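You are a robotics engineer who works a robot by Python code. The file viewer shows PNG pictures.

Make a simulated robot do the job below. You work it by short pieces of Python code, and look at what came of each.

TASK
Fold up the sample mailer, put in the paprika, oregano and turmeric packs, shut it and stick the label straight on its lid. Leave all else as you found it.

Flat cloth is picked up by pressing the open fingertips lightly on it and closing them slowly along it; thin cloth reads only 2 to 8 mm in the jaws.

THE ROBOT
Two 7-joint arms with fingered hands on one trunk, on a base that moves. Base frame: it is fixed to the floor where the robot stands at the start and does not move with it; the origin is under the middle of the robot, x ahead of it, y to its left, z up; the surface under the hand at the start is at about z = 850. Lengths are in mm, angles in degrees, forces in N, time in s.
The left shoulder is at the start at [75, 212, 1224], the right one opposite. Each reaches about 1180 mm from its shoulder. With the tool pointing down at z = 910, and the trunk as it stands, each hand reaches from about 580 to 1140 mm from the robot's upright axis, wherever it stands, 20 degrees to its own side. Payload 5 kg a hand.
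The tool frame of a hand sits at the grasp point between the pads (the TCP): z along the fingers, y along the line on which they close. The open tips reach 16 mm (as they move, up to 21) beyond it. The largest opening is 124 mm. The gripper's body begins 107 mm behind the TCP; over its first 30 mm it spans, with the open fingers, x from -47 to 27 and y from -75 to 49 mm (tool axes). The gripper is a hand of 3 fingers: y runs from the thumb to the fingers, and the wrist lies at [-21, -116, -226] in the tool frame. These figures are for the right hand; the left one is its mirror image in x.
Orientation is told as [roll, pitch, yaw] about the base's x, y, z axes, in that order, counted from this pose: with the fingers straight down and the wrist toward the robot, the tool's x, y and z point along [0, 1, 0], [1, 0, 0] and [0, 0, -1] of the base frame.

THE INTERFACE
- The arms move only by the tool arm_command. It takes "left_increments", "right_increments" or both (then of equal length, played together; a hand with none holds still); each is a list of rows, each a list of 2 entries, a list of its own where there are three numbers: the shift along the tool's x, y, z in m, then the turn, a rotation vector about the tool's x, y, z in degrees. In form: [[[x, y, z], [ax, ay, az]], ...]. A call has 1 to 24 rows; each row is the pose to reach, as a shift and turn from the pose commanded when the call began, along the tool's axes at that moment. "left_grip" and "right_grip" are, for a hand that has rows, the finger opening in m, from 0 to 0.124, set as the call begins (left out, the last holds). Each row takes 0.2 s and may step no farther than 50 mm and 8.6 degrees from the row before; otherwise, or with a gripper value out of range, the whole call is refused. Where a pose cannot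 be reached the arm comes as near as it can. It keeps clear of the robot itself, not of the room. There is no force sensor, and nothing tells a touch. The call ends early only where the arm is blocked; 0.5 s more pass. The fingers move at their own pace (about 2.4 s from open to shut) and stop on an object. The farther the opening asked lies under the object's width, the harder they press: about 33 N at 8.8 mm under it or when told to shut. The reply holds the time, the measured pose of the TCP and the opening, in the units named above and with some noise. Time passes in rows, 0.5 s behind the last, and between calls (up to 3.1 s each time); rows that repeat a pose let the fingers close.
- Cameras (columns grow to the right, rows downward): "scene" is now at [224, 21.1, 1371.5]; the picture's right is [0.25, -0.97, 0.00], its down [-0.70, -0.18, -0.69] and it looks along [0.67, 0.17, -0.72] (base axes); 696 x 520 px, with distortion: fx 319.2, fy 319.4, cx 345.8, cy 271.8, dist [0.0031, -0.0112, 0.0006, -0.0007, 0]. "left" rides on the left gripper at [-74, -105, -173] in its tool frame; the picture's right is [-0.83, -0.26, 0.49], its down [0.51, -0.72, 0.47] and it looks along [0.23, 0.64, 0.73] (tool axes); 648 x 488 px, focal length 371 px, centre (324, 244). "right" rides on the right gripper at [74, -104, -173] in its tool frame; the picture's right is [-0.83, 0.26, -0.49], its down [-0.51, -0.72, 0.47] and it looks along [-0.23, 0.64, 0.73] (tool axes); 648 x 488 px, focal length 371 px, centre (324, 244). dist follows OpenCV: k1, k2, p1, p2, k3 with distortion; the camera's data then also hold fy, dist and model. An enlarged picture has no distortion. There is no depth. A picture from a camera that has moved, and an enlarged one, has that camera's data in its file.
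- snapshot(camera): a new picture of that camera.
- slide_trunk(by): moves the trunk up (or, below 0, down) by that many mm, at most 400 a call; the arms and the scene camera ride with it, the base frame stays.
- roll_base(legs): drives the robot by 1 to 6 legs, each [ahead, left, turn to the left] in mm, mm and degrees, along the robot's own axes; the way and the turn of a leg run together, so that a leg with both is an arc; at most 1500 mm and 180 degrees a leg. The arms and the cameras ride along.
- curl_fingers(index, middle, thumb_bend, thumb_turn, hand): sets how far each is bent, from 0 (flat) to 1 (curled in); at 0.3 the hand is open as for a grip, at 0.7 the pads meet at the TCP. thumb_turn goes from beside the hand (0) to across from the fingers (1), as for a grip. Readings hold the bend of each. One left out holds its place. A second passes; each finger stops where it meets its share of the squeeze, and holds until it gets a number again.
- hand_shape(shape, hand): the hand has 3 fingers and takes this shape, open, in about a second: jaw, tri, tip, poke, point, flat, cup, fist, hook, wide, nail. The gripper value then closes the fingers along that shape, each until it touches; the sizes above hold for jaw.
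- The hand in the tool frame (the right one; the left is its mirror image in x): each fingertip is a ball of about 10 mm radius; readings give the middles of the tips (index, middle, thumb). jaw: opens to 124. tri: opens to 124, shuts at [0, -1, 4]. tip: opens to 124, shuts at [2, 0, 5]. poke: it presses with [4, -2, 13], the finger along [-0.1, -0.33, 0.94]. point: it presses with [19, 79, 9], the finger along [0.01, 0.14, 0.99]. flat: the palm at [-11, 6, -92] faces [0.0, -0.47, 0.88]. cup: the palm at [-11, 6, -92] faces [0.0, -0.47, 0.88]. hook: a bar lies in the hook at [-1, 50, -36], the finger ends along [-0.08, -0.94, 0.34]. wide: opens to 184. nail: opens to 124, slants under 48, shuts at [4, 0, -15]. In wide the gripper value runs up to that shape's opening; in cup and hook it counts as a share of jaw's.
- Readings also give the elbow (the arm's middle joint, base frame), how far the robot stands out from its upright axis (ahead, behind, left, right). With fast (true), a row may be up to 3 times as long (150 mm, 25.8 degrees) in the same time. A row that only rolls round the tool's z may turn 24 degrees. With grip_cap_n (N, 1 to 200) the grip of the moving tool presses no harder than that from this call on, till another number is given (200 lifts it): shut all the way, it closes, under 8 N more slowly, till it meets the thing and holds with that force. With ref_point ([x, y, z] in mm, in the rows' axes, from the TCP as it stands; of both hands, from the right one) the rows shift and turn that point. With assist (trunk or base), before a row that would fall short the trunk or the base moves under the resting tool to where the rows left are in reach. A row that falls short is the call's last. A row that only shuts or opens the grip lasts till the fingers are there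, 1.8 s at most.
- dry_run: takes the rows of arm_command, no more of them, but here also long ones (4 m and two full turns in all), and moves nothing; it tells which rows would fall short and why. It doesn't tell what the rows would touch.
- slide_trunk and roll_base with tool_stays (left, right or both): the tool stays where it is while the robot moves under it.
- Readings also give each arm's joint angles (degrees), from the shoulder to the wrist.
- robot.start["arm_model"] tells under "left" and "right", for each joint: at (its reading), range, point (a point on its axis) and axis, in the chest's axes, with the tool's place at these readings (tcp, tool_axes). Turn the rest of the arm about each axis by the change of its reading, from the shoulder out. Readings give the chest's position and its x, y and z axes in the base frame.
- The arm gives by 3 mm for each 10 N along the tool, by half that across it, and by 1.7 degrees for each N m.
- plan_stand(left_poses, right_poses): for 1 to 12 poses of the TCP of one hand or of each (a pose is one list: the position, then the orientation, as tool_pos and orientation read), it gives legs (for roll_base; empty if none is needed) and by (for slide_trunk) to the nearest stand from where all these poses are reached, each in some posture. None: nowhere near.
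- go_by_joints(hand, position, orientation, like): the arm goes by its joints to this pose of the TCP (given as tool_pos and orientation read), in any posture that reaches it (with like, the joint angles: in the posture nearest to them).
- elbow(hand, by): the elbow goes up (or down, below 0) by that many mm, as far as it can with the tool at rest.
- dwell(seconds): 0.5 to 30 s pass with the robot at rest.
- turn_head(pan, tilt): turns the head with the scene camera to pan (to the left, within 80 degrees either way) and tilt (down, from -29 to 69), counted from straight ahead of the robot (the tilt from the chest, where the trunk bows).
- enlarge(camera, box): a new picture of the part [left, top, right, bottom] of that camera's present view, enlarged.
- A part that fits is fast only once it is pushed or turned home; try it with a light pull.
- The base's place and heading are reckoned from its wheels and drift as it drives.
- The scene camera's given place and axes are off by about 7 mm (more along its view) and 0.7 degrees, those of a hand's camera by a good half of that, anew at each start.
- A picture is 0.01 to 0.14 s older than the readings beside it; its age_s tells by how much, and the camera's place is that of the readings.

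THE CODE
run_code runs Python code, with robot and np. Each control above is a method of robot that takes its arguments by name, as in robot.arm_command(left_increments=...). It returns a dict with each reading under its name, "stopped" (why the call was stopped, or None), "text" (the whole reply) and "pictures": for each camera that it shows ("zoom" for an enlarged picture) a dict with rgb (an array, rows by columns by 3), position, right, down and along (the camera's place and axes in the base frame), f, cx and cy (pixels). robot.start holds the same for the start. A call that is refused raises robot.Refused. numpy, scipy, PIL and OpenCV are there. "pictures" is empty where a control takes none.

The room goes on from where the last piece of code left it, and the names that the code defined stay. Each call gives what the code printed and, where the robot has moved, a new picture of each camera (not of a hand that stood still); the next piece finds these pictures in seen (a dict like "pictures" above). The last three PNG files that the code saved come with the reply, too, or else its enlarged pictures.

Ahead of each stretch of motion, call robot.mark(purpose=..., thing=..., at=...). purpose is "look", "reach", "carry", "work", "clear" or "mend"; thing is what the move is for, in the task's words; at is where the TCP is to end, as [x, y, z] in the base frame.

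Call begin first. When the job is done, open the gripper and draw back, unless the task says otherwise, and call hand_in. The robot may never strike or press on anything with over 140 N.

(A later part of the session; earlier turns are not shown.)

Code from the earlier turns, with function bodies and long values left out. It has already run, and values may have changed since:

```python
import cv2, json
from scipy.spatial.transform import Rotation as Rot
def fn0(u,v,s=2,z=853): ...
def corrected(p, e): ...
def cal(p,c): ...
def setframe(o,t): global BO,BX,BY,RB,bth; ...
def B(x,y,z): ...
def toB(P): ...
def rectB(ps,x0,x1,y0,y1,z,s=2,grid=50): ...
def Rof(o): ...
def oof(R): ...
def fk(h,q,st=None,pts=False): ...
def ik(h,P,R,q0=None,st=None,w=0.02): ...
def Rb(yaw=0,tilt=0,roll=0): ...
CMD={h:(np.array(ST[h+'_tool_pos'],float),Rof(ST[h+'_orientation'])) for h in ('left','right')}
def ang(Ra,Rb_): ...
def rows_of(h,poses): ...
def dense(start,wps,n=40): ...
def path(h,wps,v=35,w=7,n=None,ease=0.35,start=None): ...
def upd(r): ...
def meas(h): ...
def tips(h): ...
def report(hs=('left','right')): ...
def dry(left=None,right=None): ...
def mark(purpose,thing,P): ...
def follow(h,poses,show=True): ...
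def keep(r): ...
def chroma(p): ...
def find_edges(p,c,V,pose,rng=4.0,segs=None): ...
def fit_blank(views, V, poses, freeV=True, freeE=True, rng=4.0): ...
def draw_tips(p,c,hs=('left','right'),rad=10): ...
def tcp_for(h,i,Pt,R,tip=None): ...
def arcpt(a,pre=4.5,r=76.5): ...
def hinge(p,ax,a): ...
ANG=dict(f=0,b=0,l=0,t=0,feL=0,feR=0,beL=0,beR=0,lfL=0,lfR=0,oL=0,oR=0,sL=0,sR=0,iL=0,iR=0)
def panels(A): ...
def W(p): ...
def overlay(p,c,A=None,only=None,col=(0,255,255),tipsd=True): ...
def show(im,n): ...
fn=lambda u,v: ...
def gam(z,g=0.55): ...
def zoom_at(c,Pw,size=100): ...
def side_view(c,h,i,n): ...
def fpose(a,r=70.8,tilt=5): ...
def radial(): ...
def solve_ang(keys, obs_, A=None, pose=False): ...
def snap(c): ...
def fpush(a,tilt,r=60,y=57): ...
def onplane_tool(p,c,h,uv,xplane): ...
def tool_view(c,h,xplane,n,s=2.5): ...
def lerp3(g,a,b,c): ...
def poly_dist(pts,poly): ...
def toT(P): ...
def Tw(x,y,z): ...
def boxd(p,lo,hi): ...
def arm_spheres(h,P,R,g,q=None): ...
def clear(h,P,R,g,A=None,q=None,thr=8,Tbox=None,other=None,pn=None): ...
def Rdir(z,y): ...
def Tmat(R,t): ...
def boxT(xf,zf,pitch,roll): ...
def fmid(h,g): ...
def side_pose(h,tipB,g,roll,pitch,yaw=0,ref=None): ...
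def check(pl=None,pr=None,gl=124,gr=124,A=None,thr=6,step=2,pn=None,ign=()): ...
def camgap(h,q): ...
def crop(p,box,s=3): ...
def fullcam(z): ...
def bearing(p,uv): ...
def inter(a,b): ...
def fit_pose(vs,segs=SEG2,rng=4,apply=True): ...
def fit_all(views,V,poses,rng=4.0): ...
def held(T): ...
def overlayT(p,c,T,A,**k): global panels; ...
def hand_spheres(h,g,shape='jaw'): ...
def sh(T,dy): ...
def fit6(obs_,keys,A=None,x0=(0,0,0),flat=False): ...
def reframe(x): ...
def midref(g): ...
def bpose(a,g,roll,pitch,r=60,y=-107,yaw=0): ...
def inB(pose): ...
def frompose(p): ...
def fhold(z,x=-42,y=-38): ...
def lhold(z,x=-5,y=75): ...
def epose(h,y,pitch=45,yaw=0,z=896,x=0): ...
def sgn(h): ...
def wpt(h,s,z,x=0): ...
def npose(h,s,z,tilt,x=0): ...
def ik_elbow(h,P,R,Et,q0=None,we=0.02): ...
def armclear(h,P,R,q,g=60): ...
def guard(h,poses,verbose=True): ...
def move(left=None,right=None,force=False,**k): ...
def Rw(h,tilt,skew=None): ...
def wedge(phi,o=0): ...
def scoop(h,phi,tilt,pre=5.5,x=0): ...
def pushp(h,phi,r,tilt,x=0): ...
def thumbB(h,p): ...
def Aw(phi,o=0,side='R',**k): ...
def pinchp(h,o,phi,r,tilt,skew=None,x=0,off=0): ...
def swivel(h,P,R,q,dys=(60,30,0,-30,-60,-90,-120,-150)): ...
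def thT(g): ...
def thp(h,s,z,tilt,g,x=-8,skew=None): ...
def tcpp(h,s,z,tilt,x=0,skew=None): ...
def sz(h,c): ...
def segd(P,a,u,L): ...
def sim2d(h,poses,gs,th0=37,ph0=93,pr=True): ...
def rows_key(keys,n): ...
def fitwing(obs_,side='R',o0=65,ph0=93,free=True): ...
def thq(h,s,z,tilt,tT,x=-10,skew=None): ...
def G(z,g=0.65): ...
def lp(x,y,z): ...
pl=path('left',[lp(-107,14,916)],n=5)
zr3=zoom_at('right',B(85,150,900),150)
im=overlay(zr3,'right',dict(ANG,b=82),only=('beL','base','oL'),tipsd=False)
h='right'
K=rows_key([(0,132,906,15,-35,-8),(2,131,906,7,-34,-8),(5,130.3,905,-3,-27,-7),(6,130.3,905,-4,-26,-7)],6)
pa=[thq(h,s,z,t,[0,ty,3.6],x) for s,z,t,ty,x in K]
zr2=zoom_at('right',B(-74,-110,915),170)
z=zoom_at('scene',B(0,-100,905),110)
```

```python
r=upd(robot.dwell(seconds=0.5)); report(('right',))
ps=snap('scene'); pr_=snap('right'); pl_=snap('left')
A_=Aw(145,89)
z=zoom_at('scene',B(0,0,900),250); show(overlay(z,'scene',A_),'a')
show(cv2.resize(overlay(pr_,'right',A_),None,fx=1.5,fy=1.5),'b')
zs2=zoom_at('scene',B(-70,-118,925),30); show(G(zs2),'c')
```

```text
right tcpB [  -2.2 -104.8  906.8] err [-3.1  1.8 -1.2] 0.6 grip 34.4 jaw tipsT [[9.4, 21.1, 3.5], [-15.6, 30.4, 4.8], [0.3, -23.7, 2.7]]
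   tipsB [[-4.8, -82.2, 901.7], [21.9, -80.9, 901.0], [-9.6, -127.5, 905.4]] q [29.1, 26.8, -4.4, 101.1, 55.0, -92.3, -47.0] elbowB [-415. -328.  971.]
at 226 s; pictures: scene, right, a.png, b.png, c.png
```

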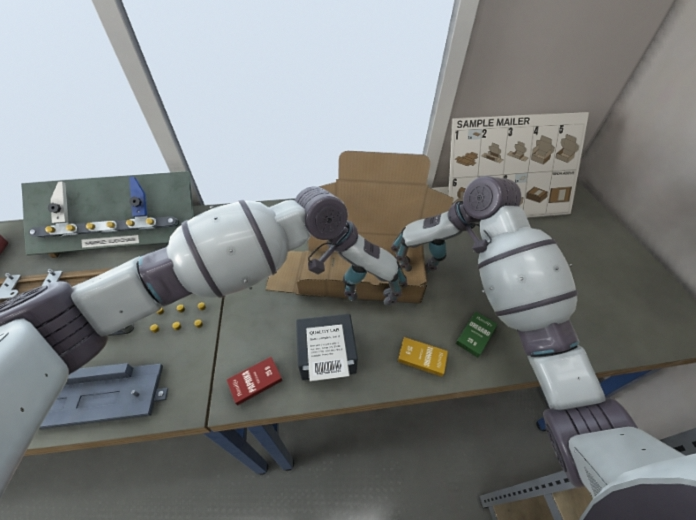

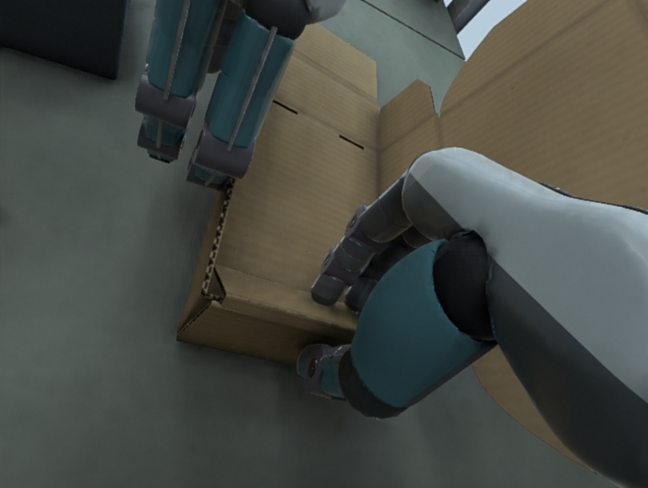

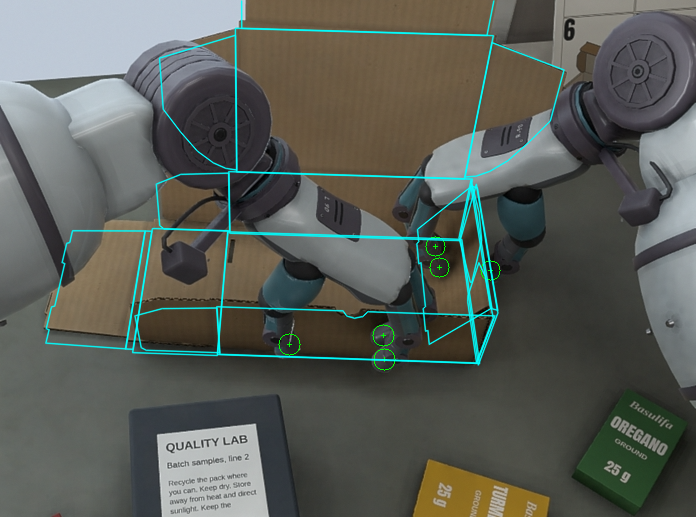

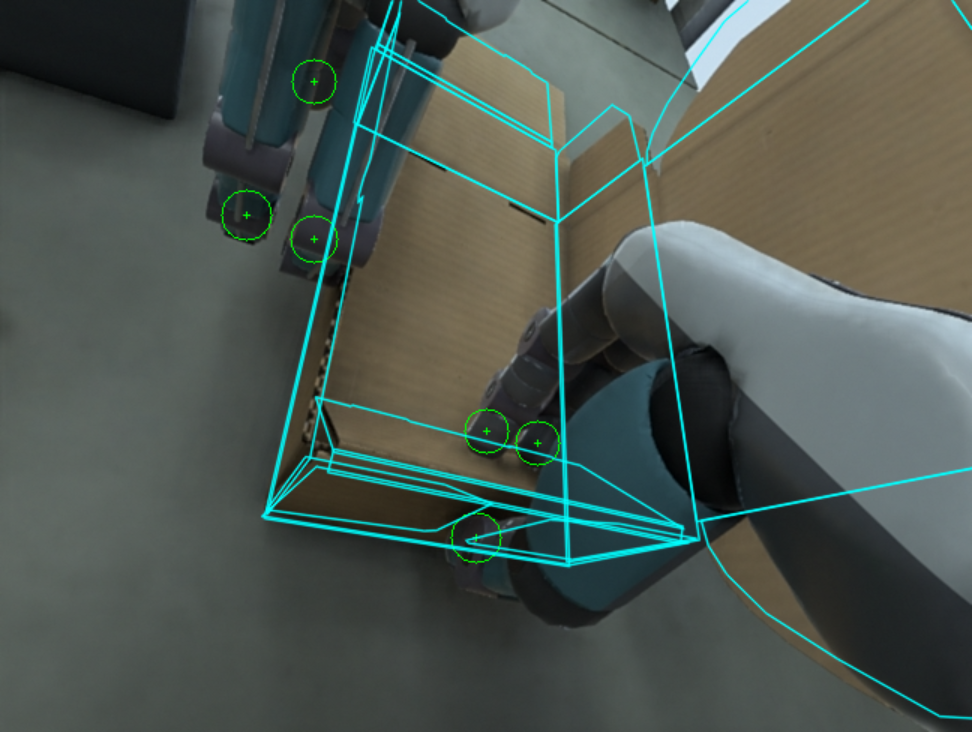

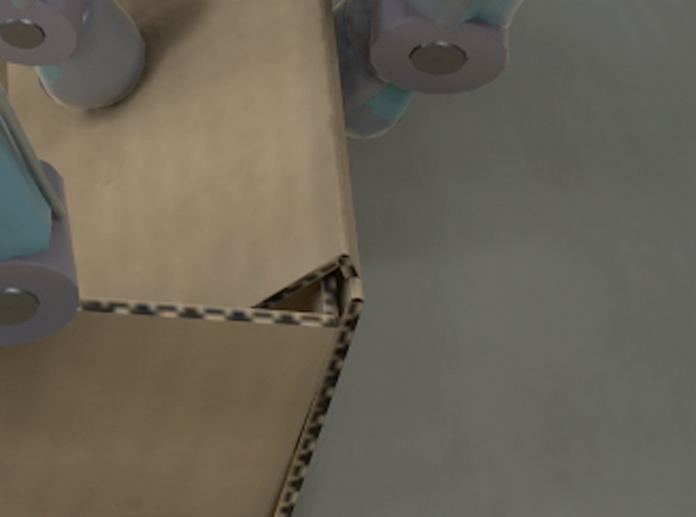

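```python
z1=zoom_at('scene',B(0,240,860),110); show(G(z1),'a')
z2=zoom_at('right',B(40,150,880),220); show(G(z2),'b')
z3=zoom_at('right',B(-60,-100,890),220); show(G(z3),'c')
```

```text
at 226 s; pictures: a.png, b.png, c.png
```

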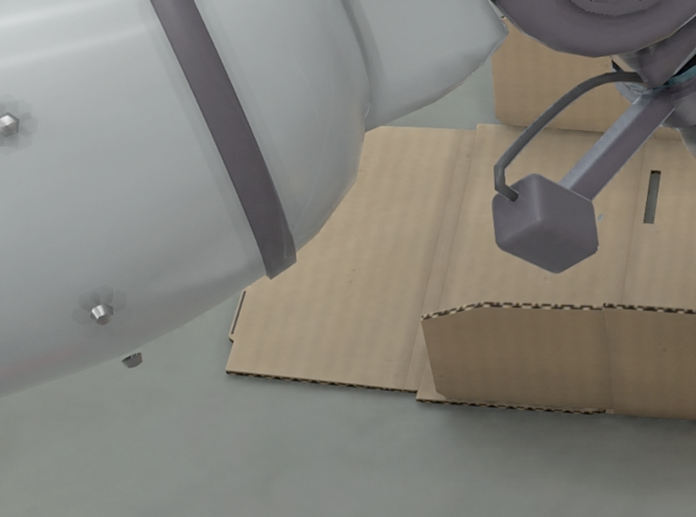

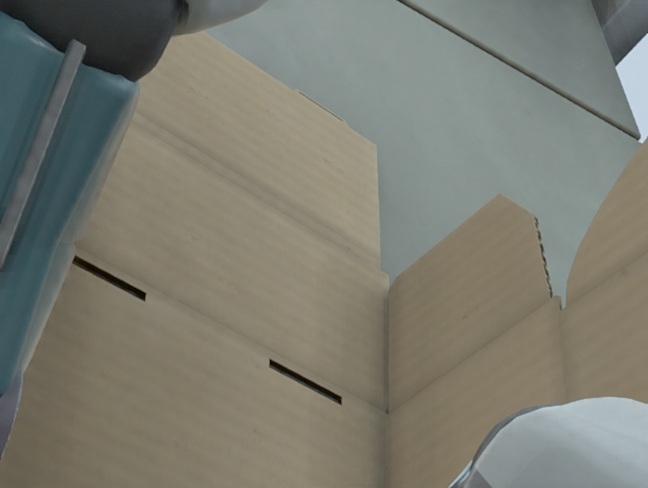

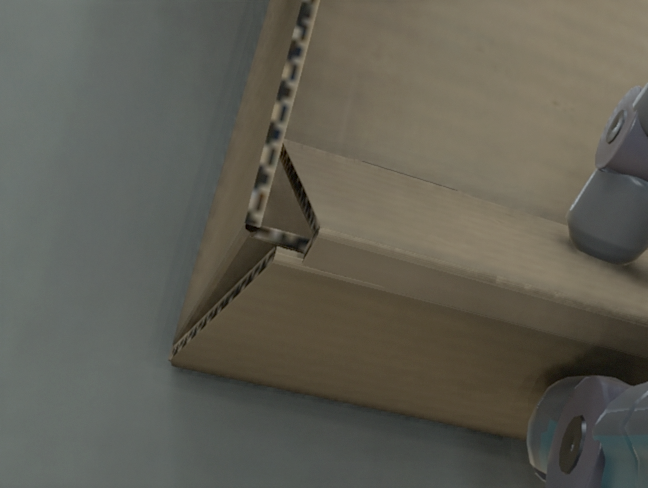

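```python
ob=[(z1,'scene','iL',1,(226,370)),(z1,'scene','oL',1,(417,397)),(z1,'scene','oL',2,(478,125)),(z1,'scene','feL',1,(604,305)),(z1,'scene','feL',3,(421,318)),
    (z2,'right','iL',10,(377,145)),(z2,'right','beL',3,(500,194)),(z2,'right','beL',2,(535,216)),(z2,'right','beL',1,(553,297)),(z2,'right','base',2,(387,411)),
    (z3,'right','oR',0,(173,358)),(z3,'right','oR',1,(276,250)),(z3,'right','f',1,(252,227)),(z3,'right','iR',1,(286,140)),
    (zs2,'scene','oR',1,(355,300)),(zs2,'scene','f',1,(338,321))]
A0=Aw(145,89); A0['sR']=30; A0['iR']=115
T_,A_,x=fit6(ob,['f','b','oR','iR'],A0)
```

```text
{'x': 6.0, 'y': 2.3, 'yaw': -2.5, 'z': -1.4, 'roll': 0.2, 'pitch': -0.3, 'f': 85.6, 'b': 80.3, 'oR': 88.6, 'iR': 116.5} res [1.0, 2.0, 3.0, 4.0, 2.0, 1.0, 2.0, 2.0, 2.0, 2.0, 10.0, 0.0, 1.0, 2.0, 2.0, 2.0]
at 226 s; pictures: none, as the robot has not moved
```

```python
reframe([6,2.3,-2.5]); ANG.update(f=85.5,b=80.5,oR=88.6,sR=30,iR=116.5)
hl='left'
wl=[(CMD[hl][0]+RB@np.array([-14,4,18]),CMD[hl][1]),(B(-112,70,975),Rb(-70,0)),epose(hl,175,70,-35,985,-65),epose(hl,222,46,0,935,0)]
pl=path(hl,wl,v=34,w=7.5)
print(len(pl)); 
for w in wl: print(toB(w[0]).round(0),(RB.T@w[1]).round(2).T.tolist())
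check(pl=pl,gl=60,gr=34,thr=15,step=1)
guard(hl,pl)
pe=path(hl,[epose(hl,174,42,0,888,2),epose(hl,143,42,0,897,0),epose(hl,156,42,0,888,0),epose(hl,92,46,4,888,-6)],start=wl[-1])
check(pl=pl+pe,gl=60,gr=34,thr=15,step=1,ign=('eL',))
```

```text
17
[-127.   11.  934.] [[1.0, 0.04, -0.0], [0.04, -1.0, -0.03], [-0.0, 0.03, -1.0]]
[-112.   70.  975.] [[0.94, 0.34, 0.0], [0.34, -0.94, 0.0], [0.0, 0.0, -1.0]]
[-64. 176. 989.] [[0.54, 0.77, -0.34], [0.82, -0.57, -0.0], [-0.2, -0.28, -0.94]]
[ -0. 225. 938.] [[-0.0, 0.72, -0.69], [1.0, 0.0, -0.0], [-0.0, -0.69, -0.72]]
n 17 {'L:middle_tip/f': (13.0, 1)}
   left [51.0, 42.0, -53.0, 95.0, 74.0, -39.0, 35.0] elbow [-519.  581. 1092.]
left guard {} q_end [51.0, 42.0, -53.0, 95.0, 74.0, -39.0, 35.0]
n 24 {'L:middle_tip/f': (13.0, 1), 'L:middle_tip/oL': (13.0, 21), 'L:middle_tip/base': (13.0, 23), 'L:thumb/f': (11.0, 23), 'L:thumb_base/f': (13.0, 23), 'L:thumb_tip/f': (14.0, 23)}
   left [44.0, 30.0, -53.0, 97.0, 47.0, -41.0, 54.0] elbow [-505.  500. 1021.]
at 226 s; pictures: none, as the robot has not moved
```

```python
mark('reach','left ears of the mailer',pl[-1][0])
r=move(left=pl,lg=124)
r=upd(robot.hand_shape(shape='wide',hand='left')); report()
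pl_=snap('left'); show(cv2.resize(overlay(pl_,'left'),None,fx=1.5,fy=1.5),'b')
z=zoom_at('scene',B(0,120,900),200); show(overlay(z,'scene'),'a')
```

```text
left guard {} q_end [51.0, 42.0, -53.0, 95.0, 74.0, -39.0, 35.0]
left tcpB [-3.000e-01  2.246e+02  9.391e+02] err [-0.3 -0.1  1.2] 0.1 grip 117.7 jaw tipsT [[-9.2, 70.4, 3.5], [15.6, 71.2, 4.7], [-0.4, -71.7, 1.3]]
   tipsB [[70.1, 215.6, 943.1], [70.9, 232.7, 925.0], [-72.0, 223.4, 938.3]] q [51.4, 42.1, -54.3, 94.9, 74.3, -38.4, 35.1] elbowB [-520.  584. 1100.]
left tcpB [-2.000e-01  2.249e+02  9.379e+02] err [-0.2  0.2  0. ] 0.3 grip 182.4 wide tipsT [[-8.1, 99.6, -19.4], [15.5, 98.4, -15.8], [0.0, -101.9, -18.1]]
   tipsB [[99.4, 232.4, 957.9], [98.3, 246.9, 938.9], [-102.1, 237.6, 950.6]] q [51.4, 42.1, -54.4, 95.0, 74.2, -38.3, 35.1] elbowB [-520.  584. 1100.]
right tcpB [  -2.6 -108.1  908.1] err [-2.3  1.   0.1] 0.6 grip 30.3 jaw tipsT [[8.9, 20.9, 5.1], [-15.7, 28.6, 5.0], [0.5, -26.9, 4.2]]
   tipsB [[-5.6, -86.0, 901.4], [20.1, -84.9, 902.2], [-9.9, -134.1, 905.4]] q [29.2, 26.8, -4.5, 101.1, 54.9, -92.4, -46.9] elbowB [-406. -349.  971.]
at 231 s; pictures: scene, right, left, b.png, a.png
```

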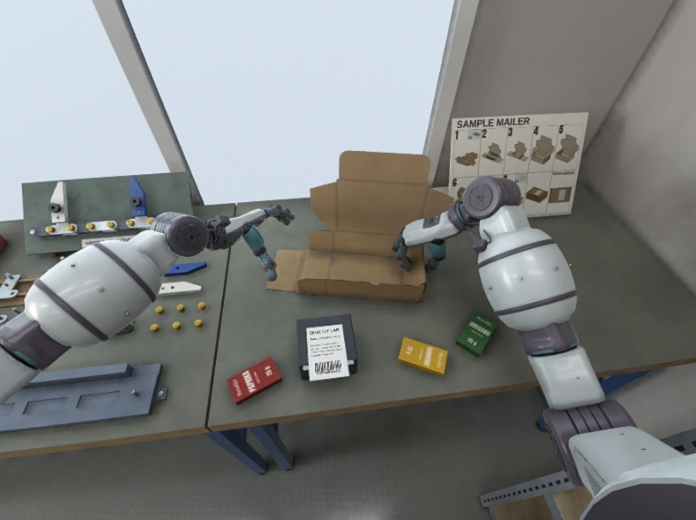

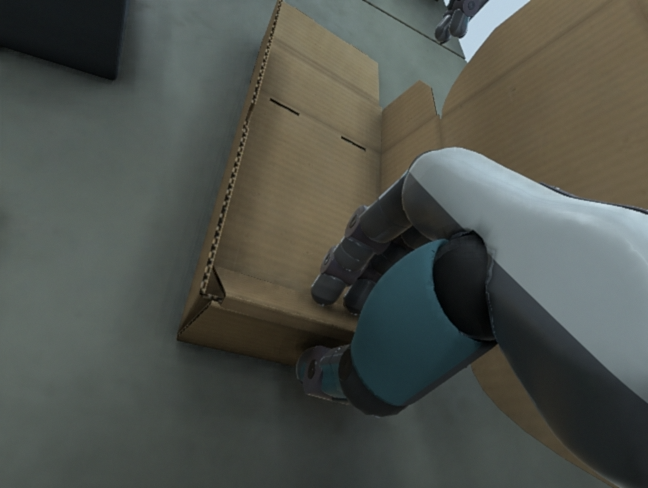

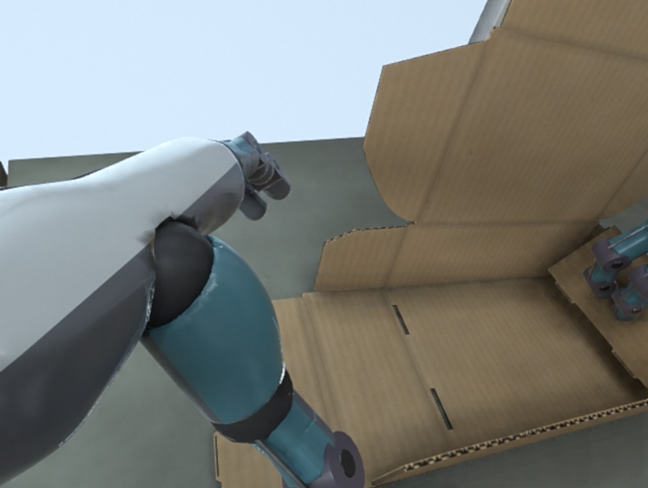

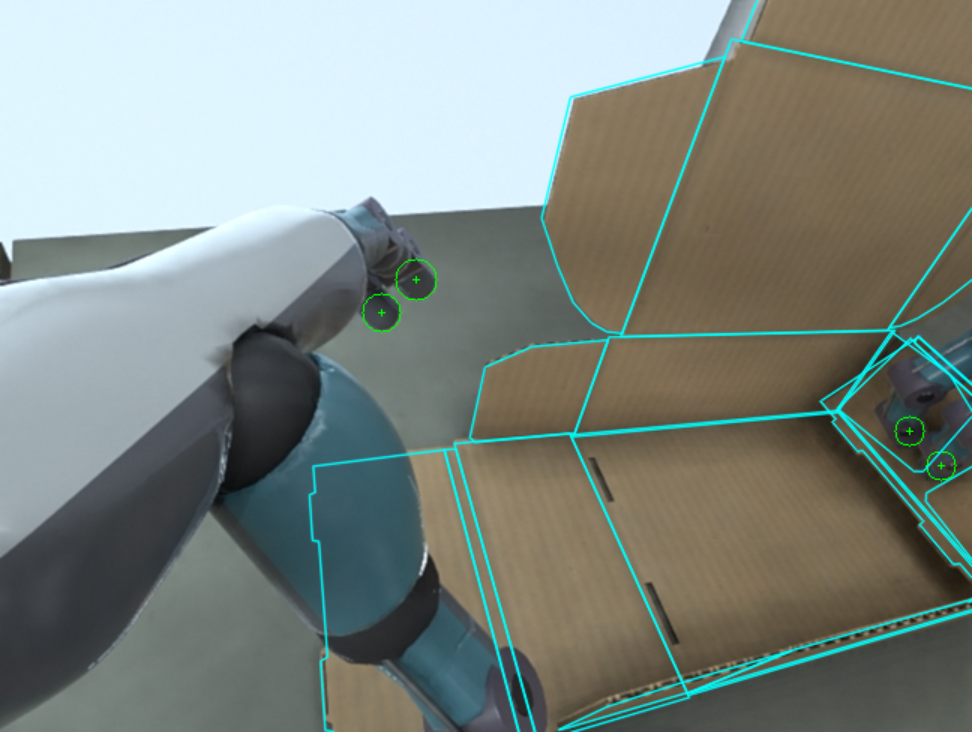

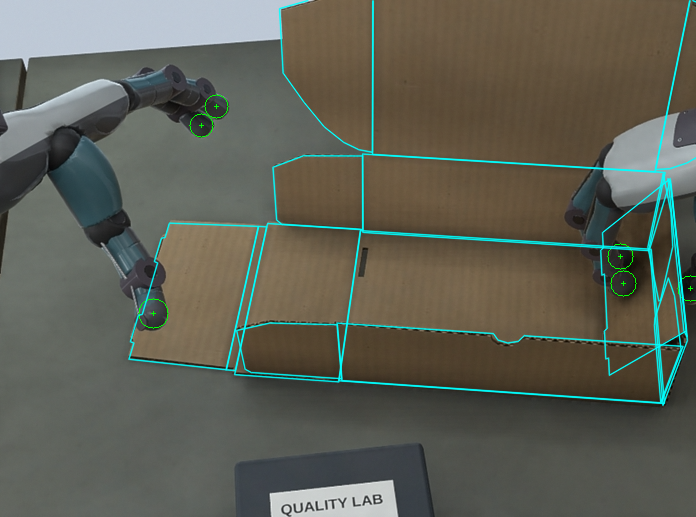

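```python
pa=path(hl,[epose(hl,196,43,0,902,2),epose(hl,175,42,0,886,2)],v=18)
pb=path(hl,[epose(hl,160,42,0,889,1.5),epose(hl,145,42,0,895,1)],n=8,start=pa[-1],ease=0)
mark('work','left ears of the mailer',pb[-1][0])
r=move(left=pa,quiet=True)
r=move(left=pb,lg=120); report(('right',))
pl_=snap('left'); show(cv2.resize(overlay(pl_,'left',dict(ANG,b=88,f=88,feL=35,beL=35)),None,fx=1.5,fy=1.5),'b')
z=zoom_at('scene',B(0,60,900),220); show(overlay(z,'scene',dict(ANG,b=88,f=88,feL=35,beL=35)),'a')
```

```text
left guard {'lefttable': 49} q_end [48.0, 37.0, -56.0, 91.0, 75.0, -33.0, 33.0]
left guard {'lefttable': 49} q_end [48.0, 35.0, -55.0, 93.0, 69.0, -35.0, 39.0]
left tcpB [7.000e-01 1.485e+02 8.980e+02] err [-0.3  0.6  0.3] 0.2 grip 143.6 wide tipsT [[-8.2, 75.2, 1.1], [15.9, 73.0, 2.9], [2.2, -84.8, -5.9]]
   tipsB [[75.9, 142.1, 903.5], [73.7, 157.0, 884.4], [-84.1, 154.5, 900.2]] q [48.0, 35.4, -55.3, 92.8, 69.0, -34.8, 38.3] elbowB [-504.  540. 1054.]
right tcpB [  -3.1 -108.3  906.5] err [-2.8  0.7 -1.5] 0.5 grip 30.8 jaw tipsT [[9.1, 19.6, 4.2], [-15.2, 28.5, 4.9], [-0.2, -24.5, 2.5]]
   tipsB [[-6.7, -87.4, 900.8], [19.1, -85.1, 900.6], [-9.3, -132.2, 905.4]] q [29.2, 26.8, -4.5, 101.1, 55.0, -92.4, -47.0] elbowB [-402. -349.  970.]
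at 235 s; pictures: scene, left, b.png, a.png
```

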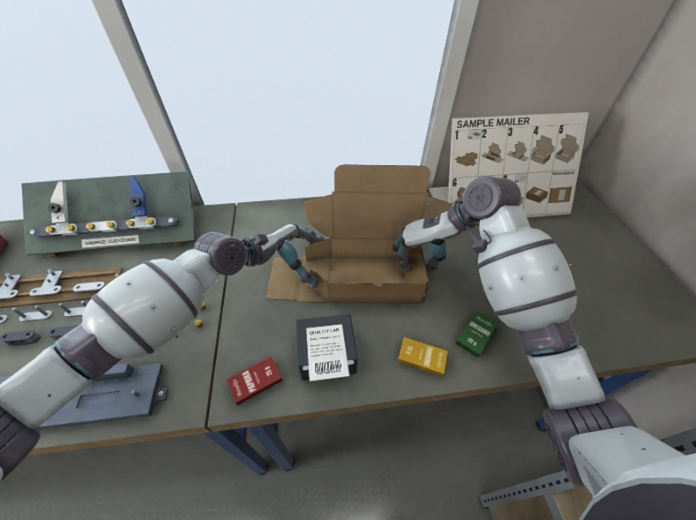

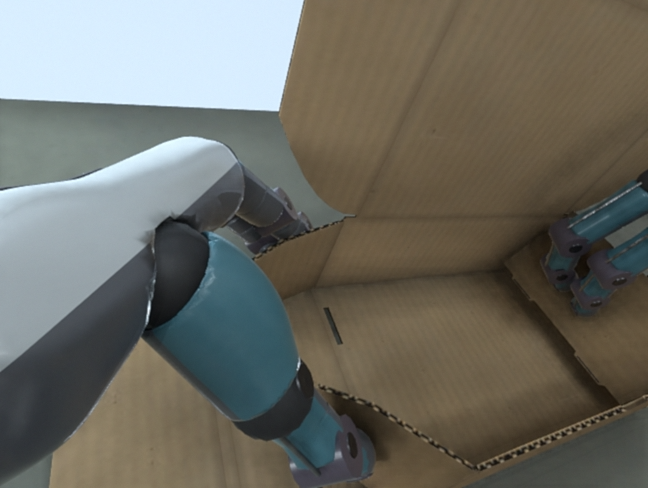

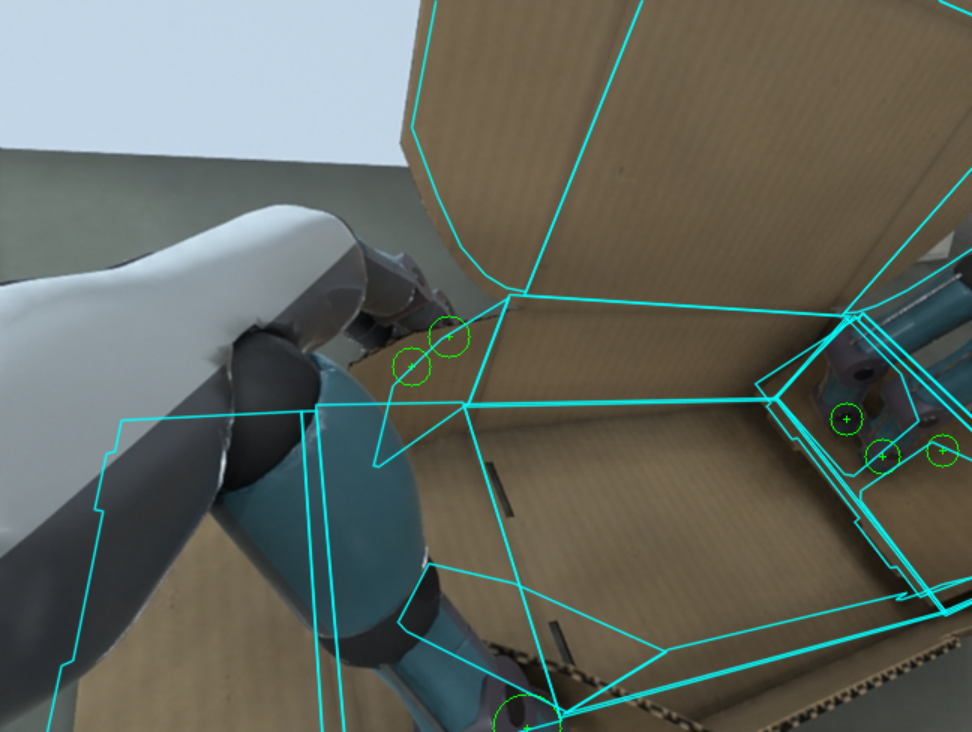

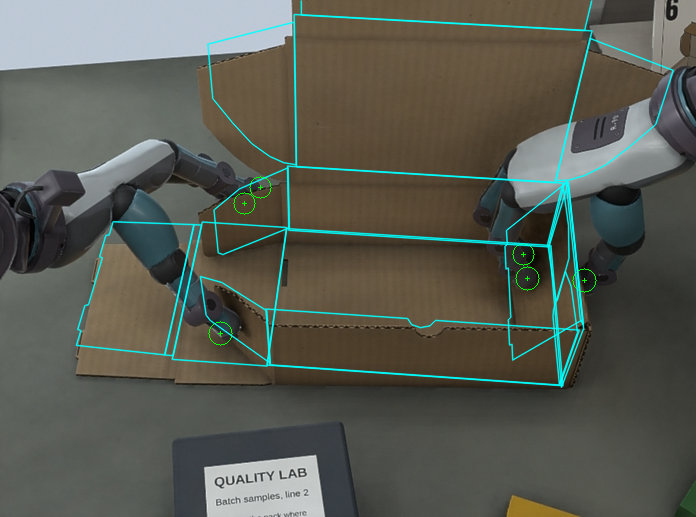

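```python
r=upd(robot.dwell(seconds=0.5)); report()
z=zoom_at('scene',B(0,60,900),220); show(G(z,0.8),'a')
pl_=snap('left'); pr_=snap('right'); show(cv2.resize(G(pr_,0.8),None,fx=1.5,fy=1.5),'b'); show(cv2.resize(G(pl_,0.8),None,fx=1.5,fy=1.5),'c')
```

```text
left tcpB [6.000e-01 1.486e+02 8.979e+02] err [-0.4  0.7  0.2] 0.2 grip 115.0 wide tipsT [[-8.6, 68.9, 5.1], [15.1, 69.3, 5.0], [-0.1, -72.0, 2.2]]
   tipsB [[69.5, 139.0, 901.0], [69.9, 155.0, 883.5], [-71.4, 147.0, 896.4]] q [48.0, 35.4, -55.3, 92.9, 68.8, -34.8, 38.5] elbowB [-504.  540. 1054.]
right tcpB [  -3.3 -108.3  906.8] err [-3.   0.8 -1.2] 0.4 grip 28.3 jaw tipsT [[9.2, 20.9, 5.2], [-16.1, 29.1, 5.0], [-0.2, -24.8, 4.0]]
   tipsB [[-6.6, -86.1, 900.0], [20.0, -84.8, 900.8], [-9.5, -132.5, 904.2]] q [29.2, 26.8, -4.5, 101.1, 54.9, -92.4, -46.9] elbowB [-405. -349.  972.]
at 237 s; pictures: scene, left, a.png, b.png, c.png
```

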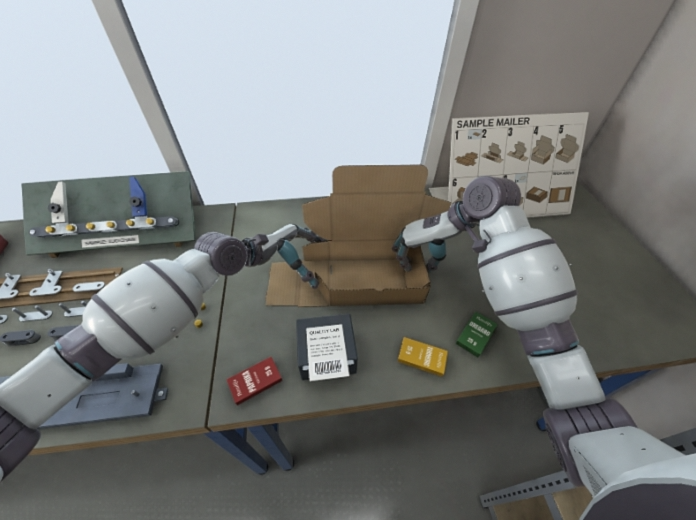

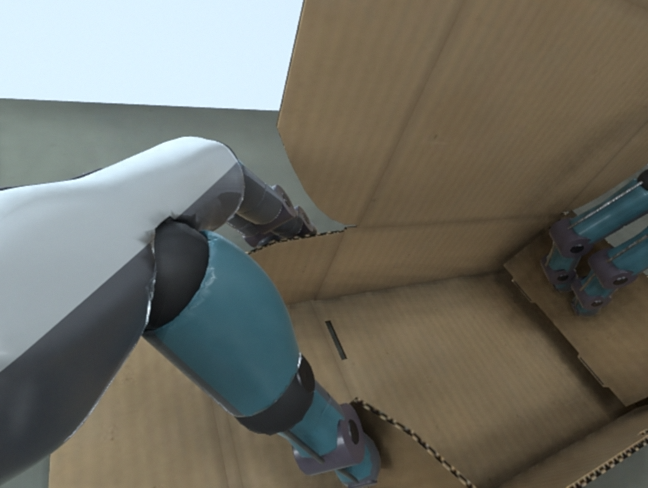

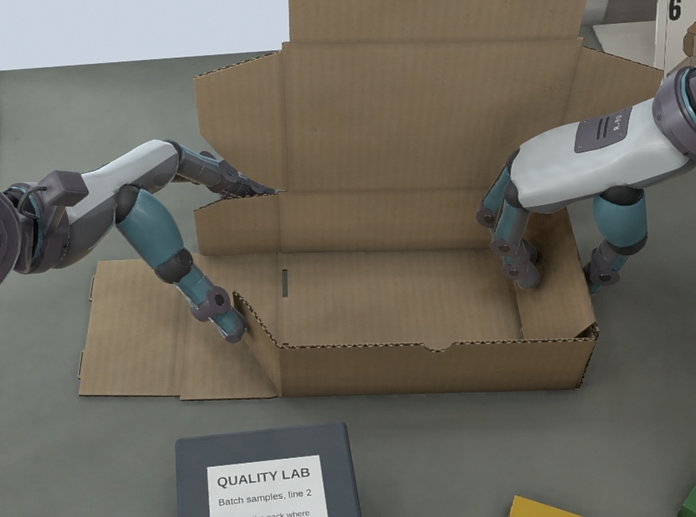

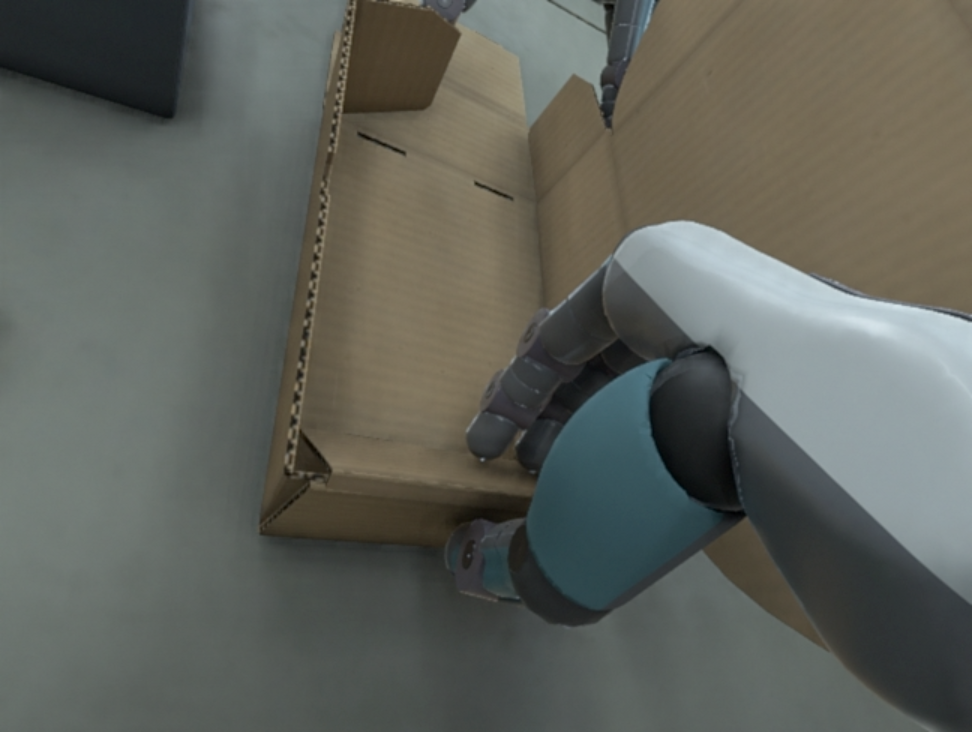

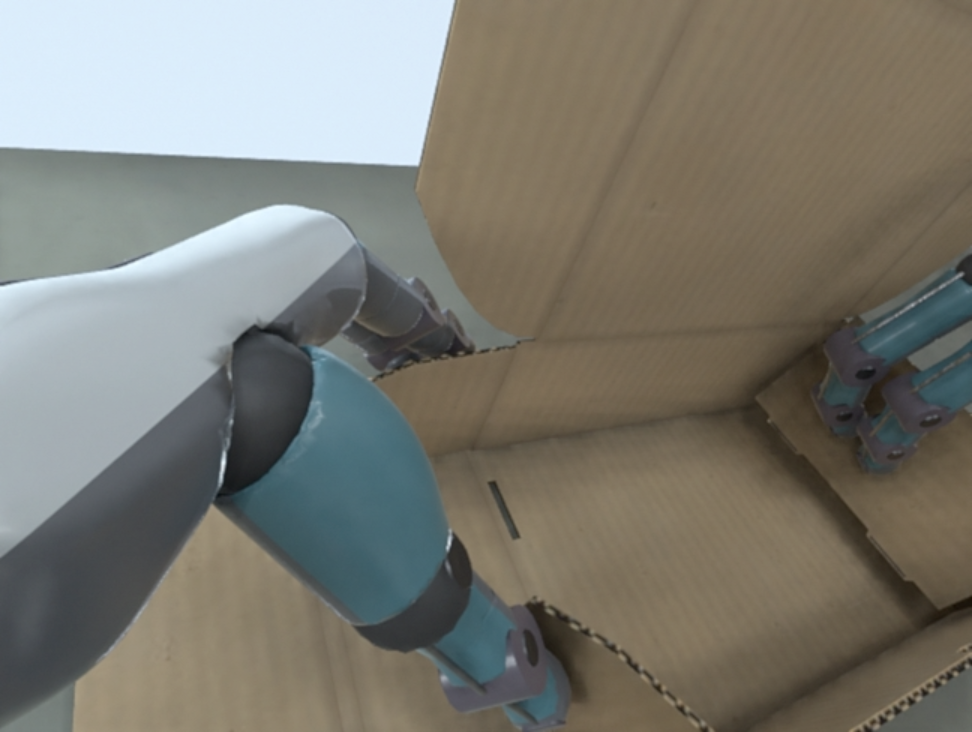

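```python
k=1/1.5
ob=[(z,'scene','iL',1,(80,394)),(z,'scene','iL',10,(98,262)),(z,'scene','oL',1,(181,398)),(z,'scene','feL',1,(281,346)),(z,'scene','feL',3,(235,293)),(z,'scene','beL',3,(196,210)),(z,'scene','beL',1,(277,191)),
    (z,'scene','f',1,(593,338)),(z,'scene','oR',0,(581,386)),(z,'scene','f',4,(438,349)),(z,'scene','l',2,(283,42)),(z,'scene','l',1,(583,38)),
    (pr_,'right','oR',0,(261*k,529*k)),(pr_,'right','f',1,(289*k,473*k)),(pr_,'right','oR',1,(311*k,482*k)),(pr_,'right','beL',3,(575*k,74*k)),(pr_,'right','iL',10,(519*k,56*k)),(pr_,'right','feL',4,(430*k,106*k)),(pr_,'right','iR',1,(302*k,430*k)),
    (pl_,'left','iR',10,(755*k,397*k)),(pl_,'left','iR',1,(940*k,609*k)),(pl_,'left','base',2,(474*k,449*k)),(pl_,'left','beL',1,(521*k,342*k))]
T_,A_,x=fit6(ob,['f','b','l','oR','iR','feL','beL'],dict(ANG,b=90,feL=50,beL=15),x0=(-10,0,5))
```

```text
{'x': -15.3, 'y': -2.3, 'yaw': 6.7, 'z': -1.0, 'roll': 0.0, 'pitch': -0.2, 'f': 84.3, 'b': 88.4, 'l': 1.1, 'oR': 88.9, 'iR': 122.5, 'feL': 59.8, 'beL': 2.1} res [1.0, 2.0, 2.0, 2.0, 1.0, 1.0, 3.0, 4.0, 5.0, 1.0, 1.0, 2.0, 2.0, 2.0, 1.0, 1.0, 1.0, 1.0, 1.0, 2.0, 2.0, 5.0, 4.0]
at 237 s; pictures: none, as the robot has not moved
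```

```python
reframe([-15.3,-2.3,6.7]); ANG.update(f=84.3,b=88.4,l=1,oR=88.9,sR=33,iR=119.5,feL=60,beL=2)
P0,R0_=CMD['right']; print(toB(P0),toB(tips('right')).round(1))
ty=R0_[:,1]; print((ty@RB).round(2))
def rotx(R,d): return RB@Rot.from_euler('x',d,degrees=True).as_matrix()@RB.T@R
pa=[(P0-ty*d+np.array([0,0,-dz]),rotx(R0_,t)) for d,dz,t in ((1,2,-.3),(4,4,-.8),(7,5.5,-1.3),(9.5,6.5,-1.8),(11,7,-2),(11,7,-2),(11,7,-2),(11,7,-2))]
mark('work','right side wall of the mailer',pa[-1][0])
r=move(right=pa,rg=0)
z=zoom_at('scene',B(0,-100,905),110); show(G(z),'a')
zl=zoom_at('left',B(0,-113,880),200); show(G(zl),'b')
zr2=zoom_at('right',B(-74,-110,915),170); show(G(zr2),'c')
```

```text
[   2.40520476 -107.78430055  907.9734701 ] [[  -1.1  -84.3  900. ]
 [  25.4  -86.1  900.8]
 [  -9.5 -130.   904.2]]
[ 0.38  0.92 -0.06]
right guard {'rack': 50} q_end [29.0, 28.0, -5.0, 102.0, 54.0, -92.0, -47.0]
right tcpB [  -4.6 -115.7  902.4] err [-2.9  2.3  0.7] 0.8 grip 25.7 jaw tipsT [[7.9, 15.3, 2.4], [-16.0, 25.0, 5.1], [0.4, -15.9, 1.2]]
   tipsB [[-6.2, -98.9, 898.3], [19.6, -98.9, 896.3], [-10.9, -130.4, 902.5]] q [28.4, 27.6, -4.7, 101.7, 54.2, -92.2, -47.4] elbowB [-430. -307.  973.]
at 240 s; pictures: scene, right, left, a.png, b.png, c.png
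```

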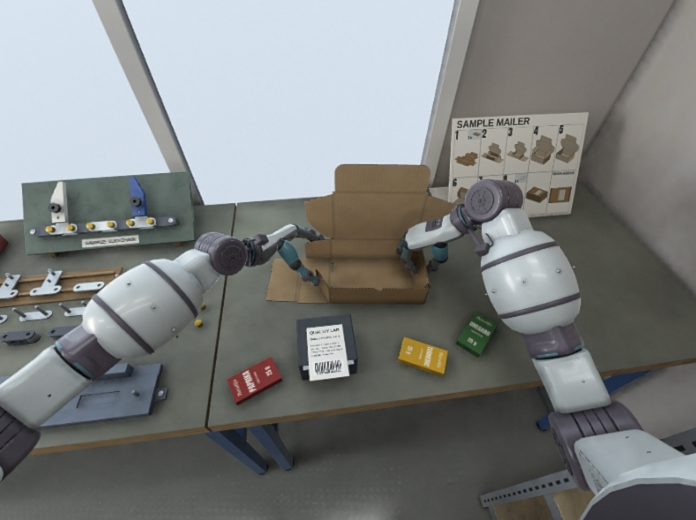

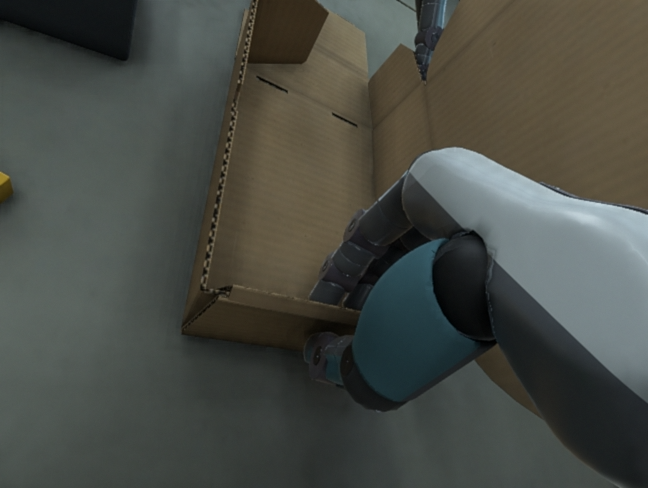

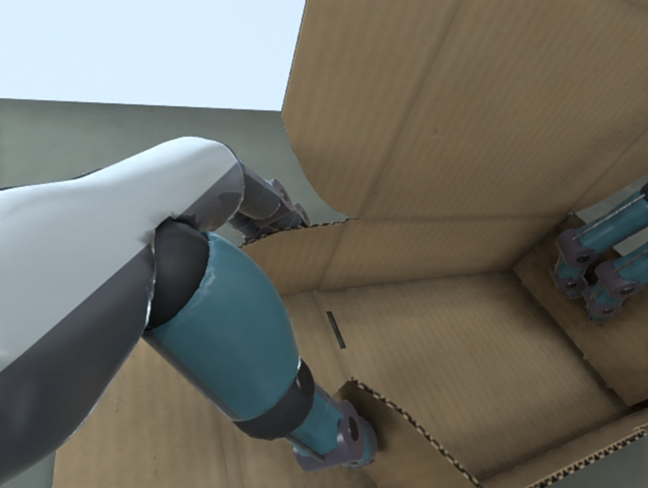

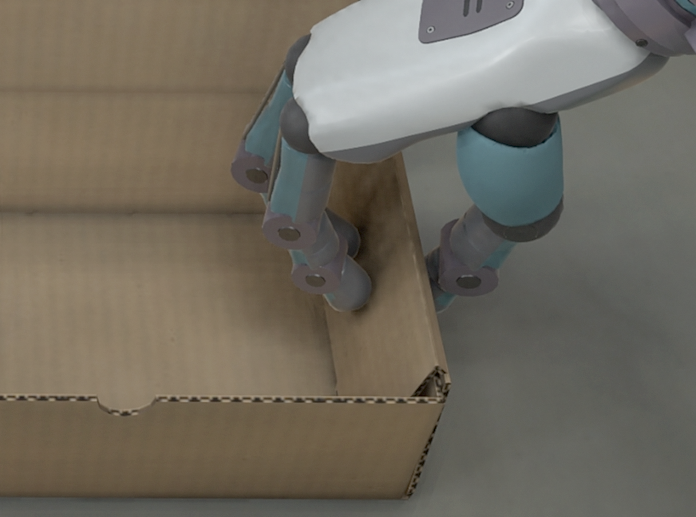

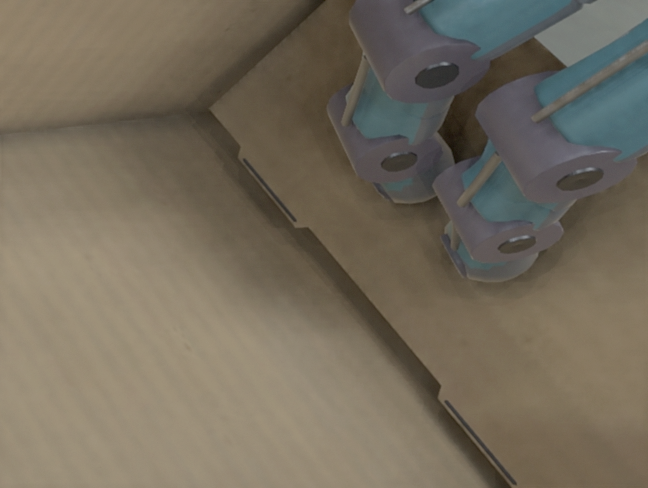

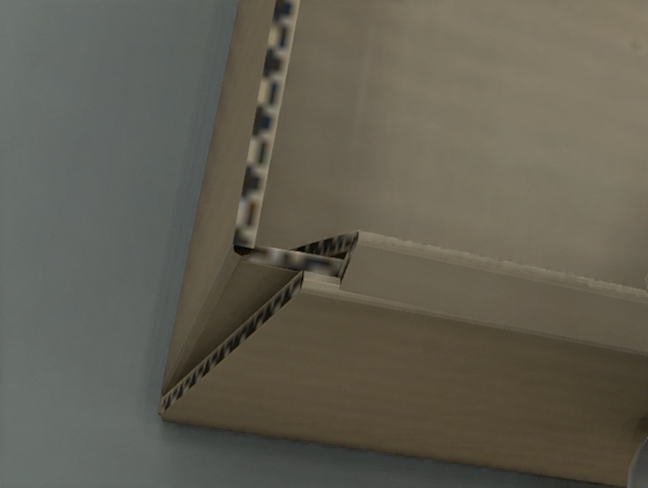

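```python
r=upd(robot.dwell(seconds=0.5)); report()
z=zoom_at('scene',B(-60,-115,915),45); show(G(z),'a')
zl=zoom_at('left',B(0,-113,865),170); show(G(zl,0.55),'b')
zr2=zoom_at('right',B(-74,-115,925),110); show(G(zr2),'c')
```

```text
left tcpB [ 33.3 148.3 897.8] err [-0.4  0.9  0.1] 0.2 grip 108.1 wide tipsT [[-8.3, 68.1, 4.2], [15.1, 69.3, 5.0], [-0.7, -66.2, 2.4]]
   tipsB [[99.9, 131.6, 901.2], [102.9, 146.5, 883.4], [-32.7, 153.8, 896.6]] q [48.0, 35.4, -55.3, 92.8, 68.8, -34.8, 38.5] elbowB [-422.  594. 1057.]
right tcpB [  -4.7 -115.8  902.4] err [-2.9  2.2  0.7] 0.7 grip 24.0 jaw tipsT [[8.0, 14.4, 3.1], [-14.9, 23.0, 4.5], [-0.5, -16.1, 1.8]]
   tipsB [[-6.7, -99.8, 897.7], [17.8, -100.4, 896.9], [-10.1, -131.0, 902.0]] q [28.4, 27.6, -4.7, 101.6, 54.2, -92.2, -47.3] elbowB [-430. -307.  973.]
at 244 s; pictures: scene, a.png, b.png, c.png
```

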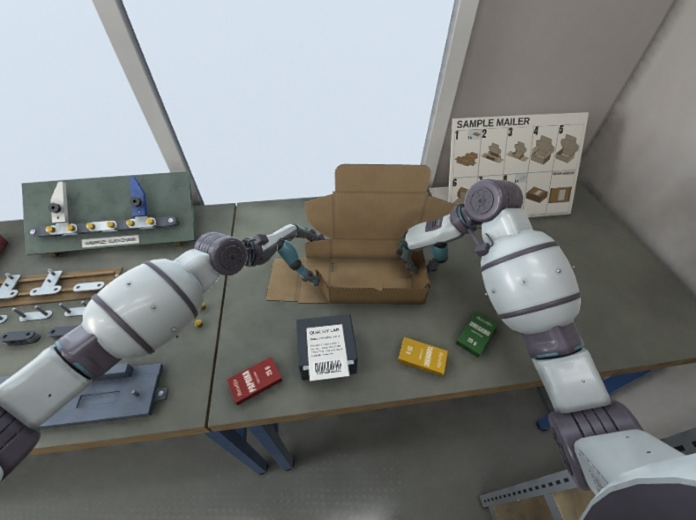

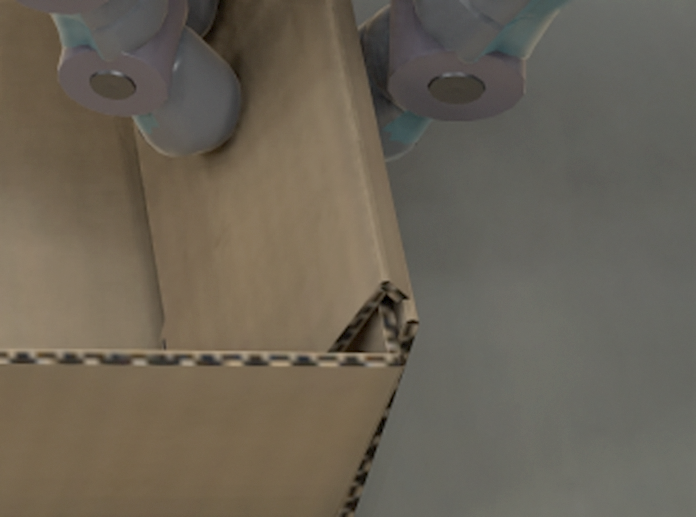

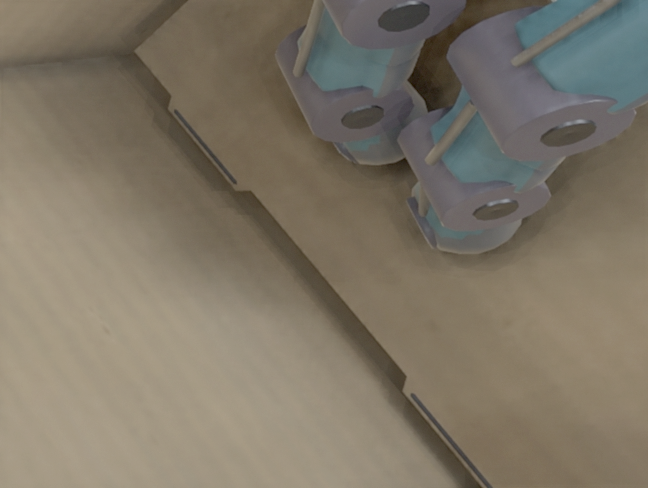

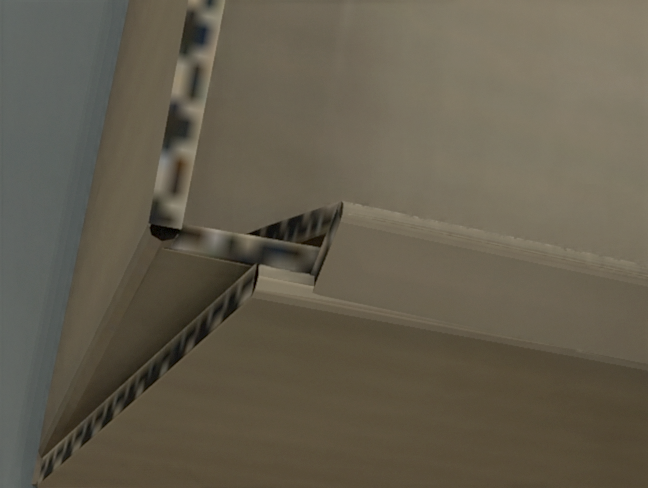

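```python
P0,R0_=CMD['right']
pa=[(P0+RB@np.array([0,-0.2*dz,-dz]),rotx(R0_,-t)) for dz,t in ((3,1),(6,2),(9,3),(12,4),(14,4.5))]
mark('work','right side wall of the mailer',pa[-1][0])
r=move(right=pa)
z=zoom_at('scene',B(-60,-115,915),45); show(G(z),'a')
zl=zoom_at('left',B(0,-113,865),170); show(G(zl,0.55),'b')
zr2=zoom_at('right',B(-74,-115,925),110); show(G(zr2),'c')
```

```text
right guard {'rack': 49} q_end [29.0, 28.0, -8.0, 101.0, 50.0, -92.0, -47.0]
right tcpB [  -3.  -118.3  894.2] err [-1.2  2.4  6.5] 0.6 grip 17.3 jaw tipsT [[7.6, 9.0, 1.8], [-15.7, 17.8, 3.5], [-1.7, -13.7, 1.4]]
   tipsB [[-6.6, -107.7, 890.3], [18.3, -108.4, 889.4], [-6.5, -131.7, 895.1]] q [28.9, 28.2, -7.5, 101.8, 50.3, -92.4, -46.4] elbowB [-428. -307.  976.]
at 247 s; pictures: scene, right, a.png, b.png, c.png
```

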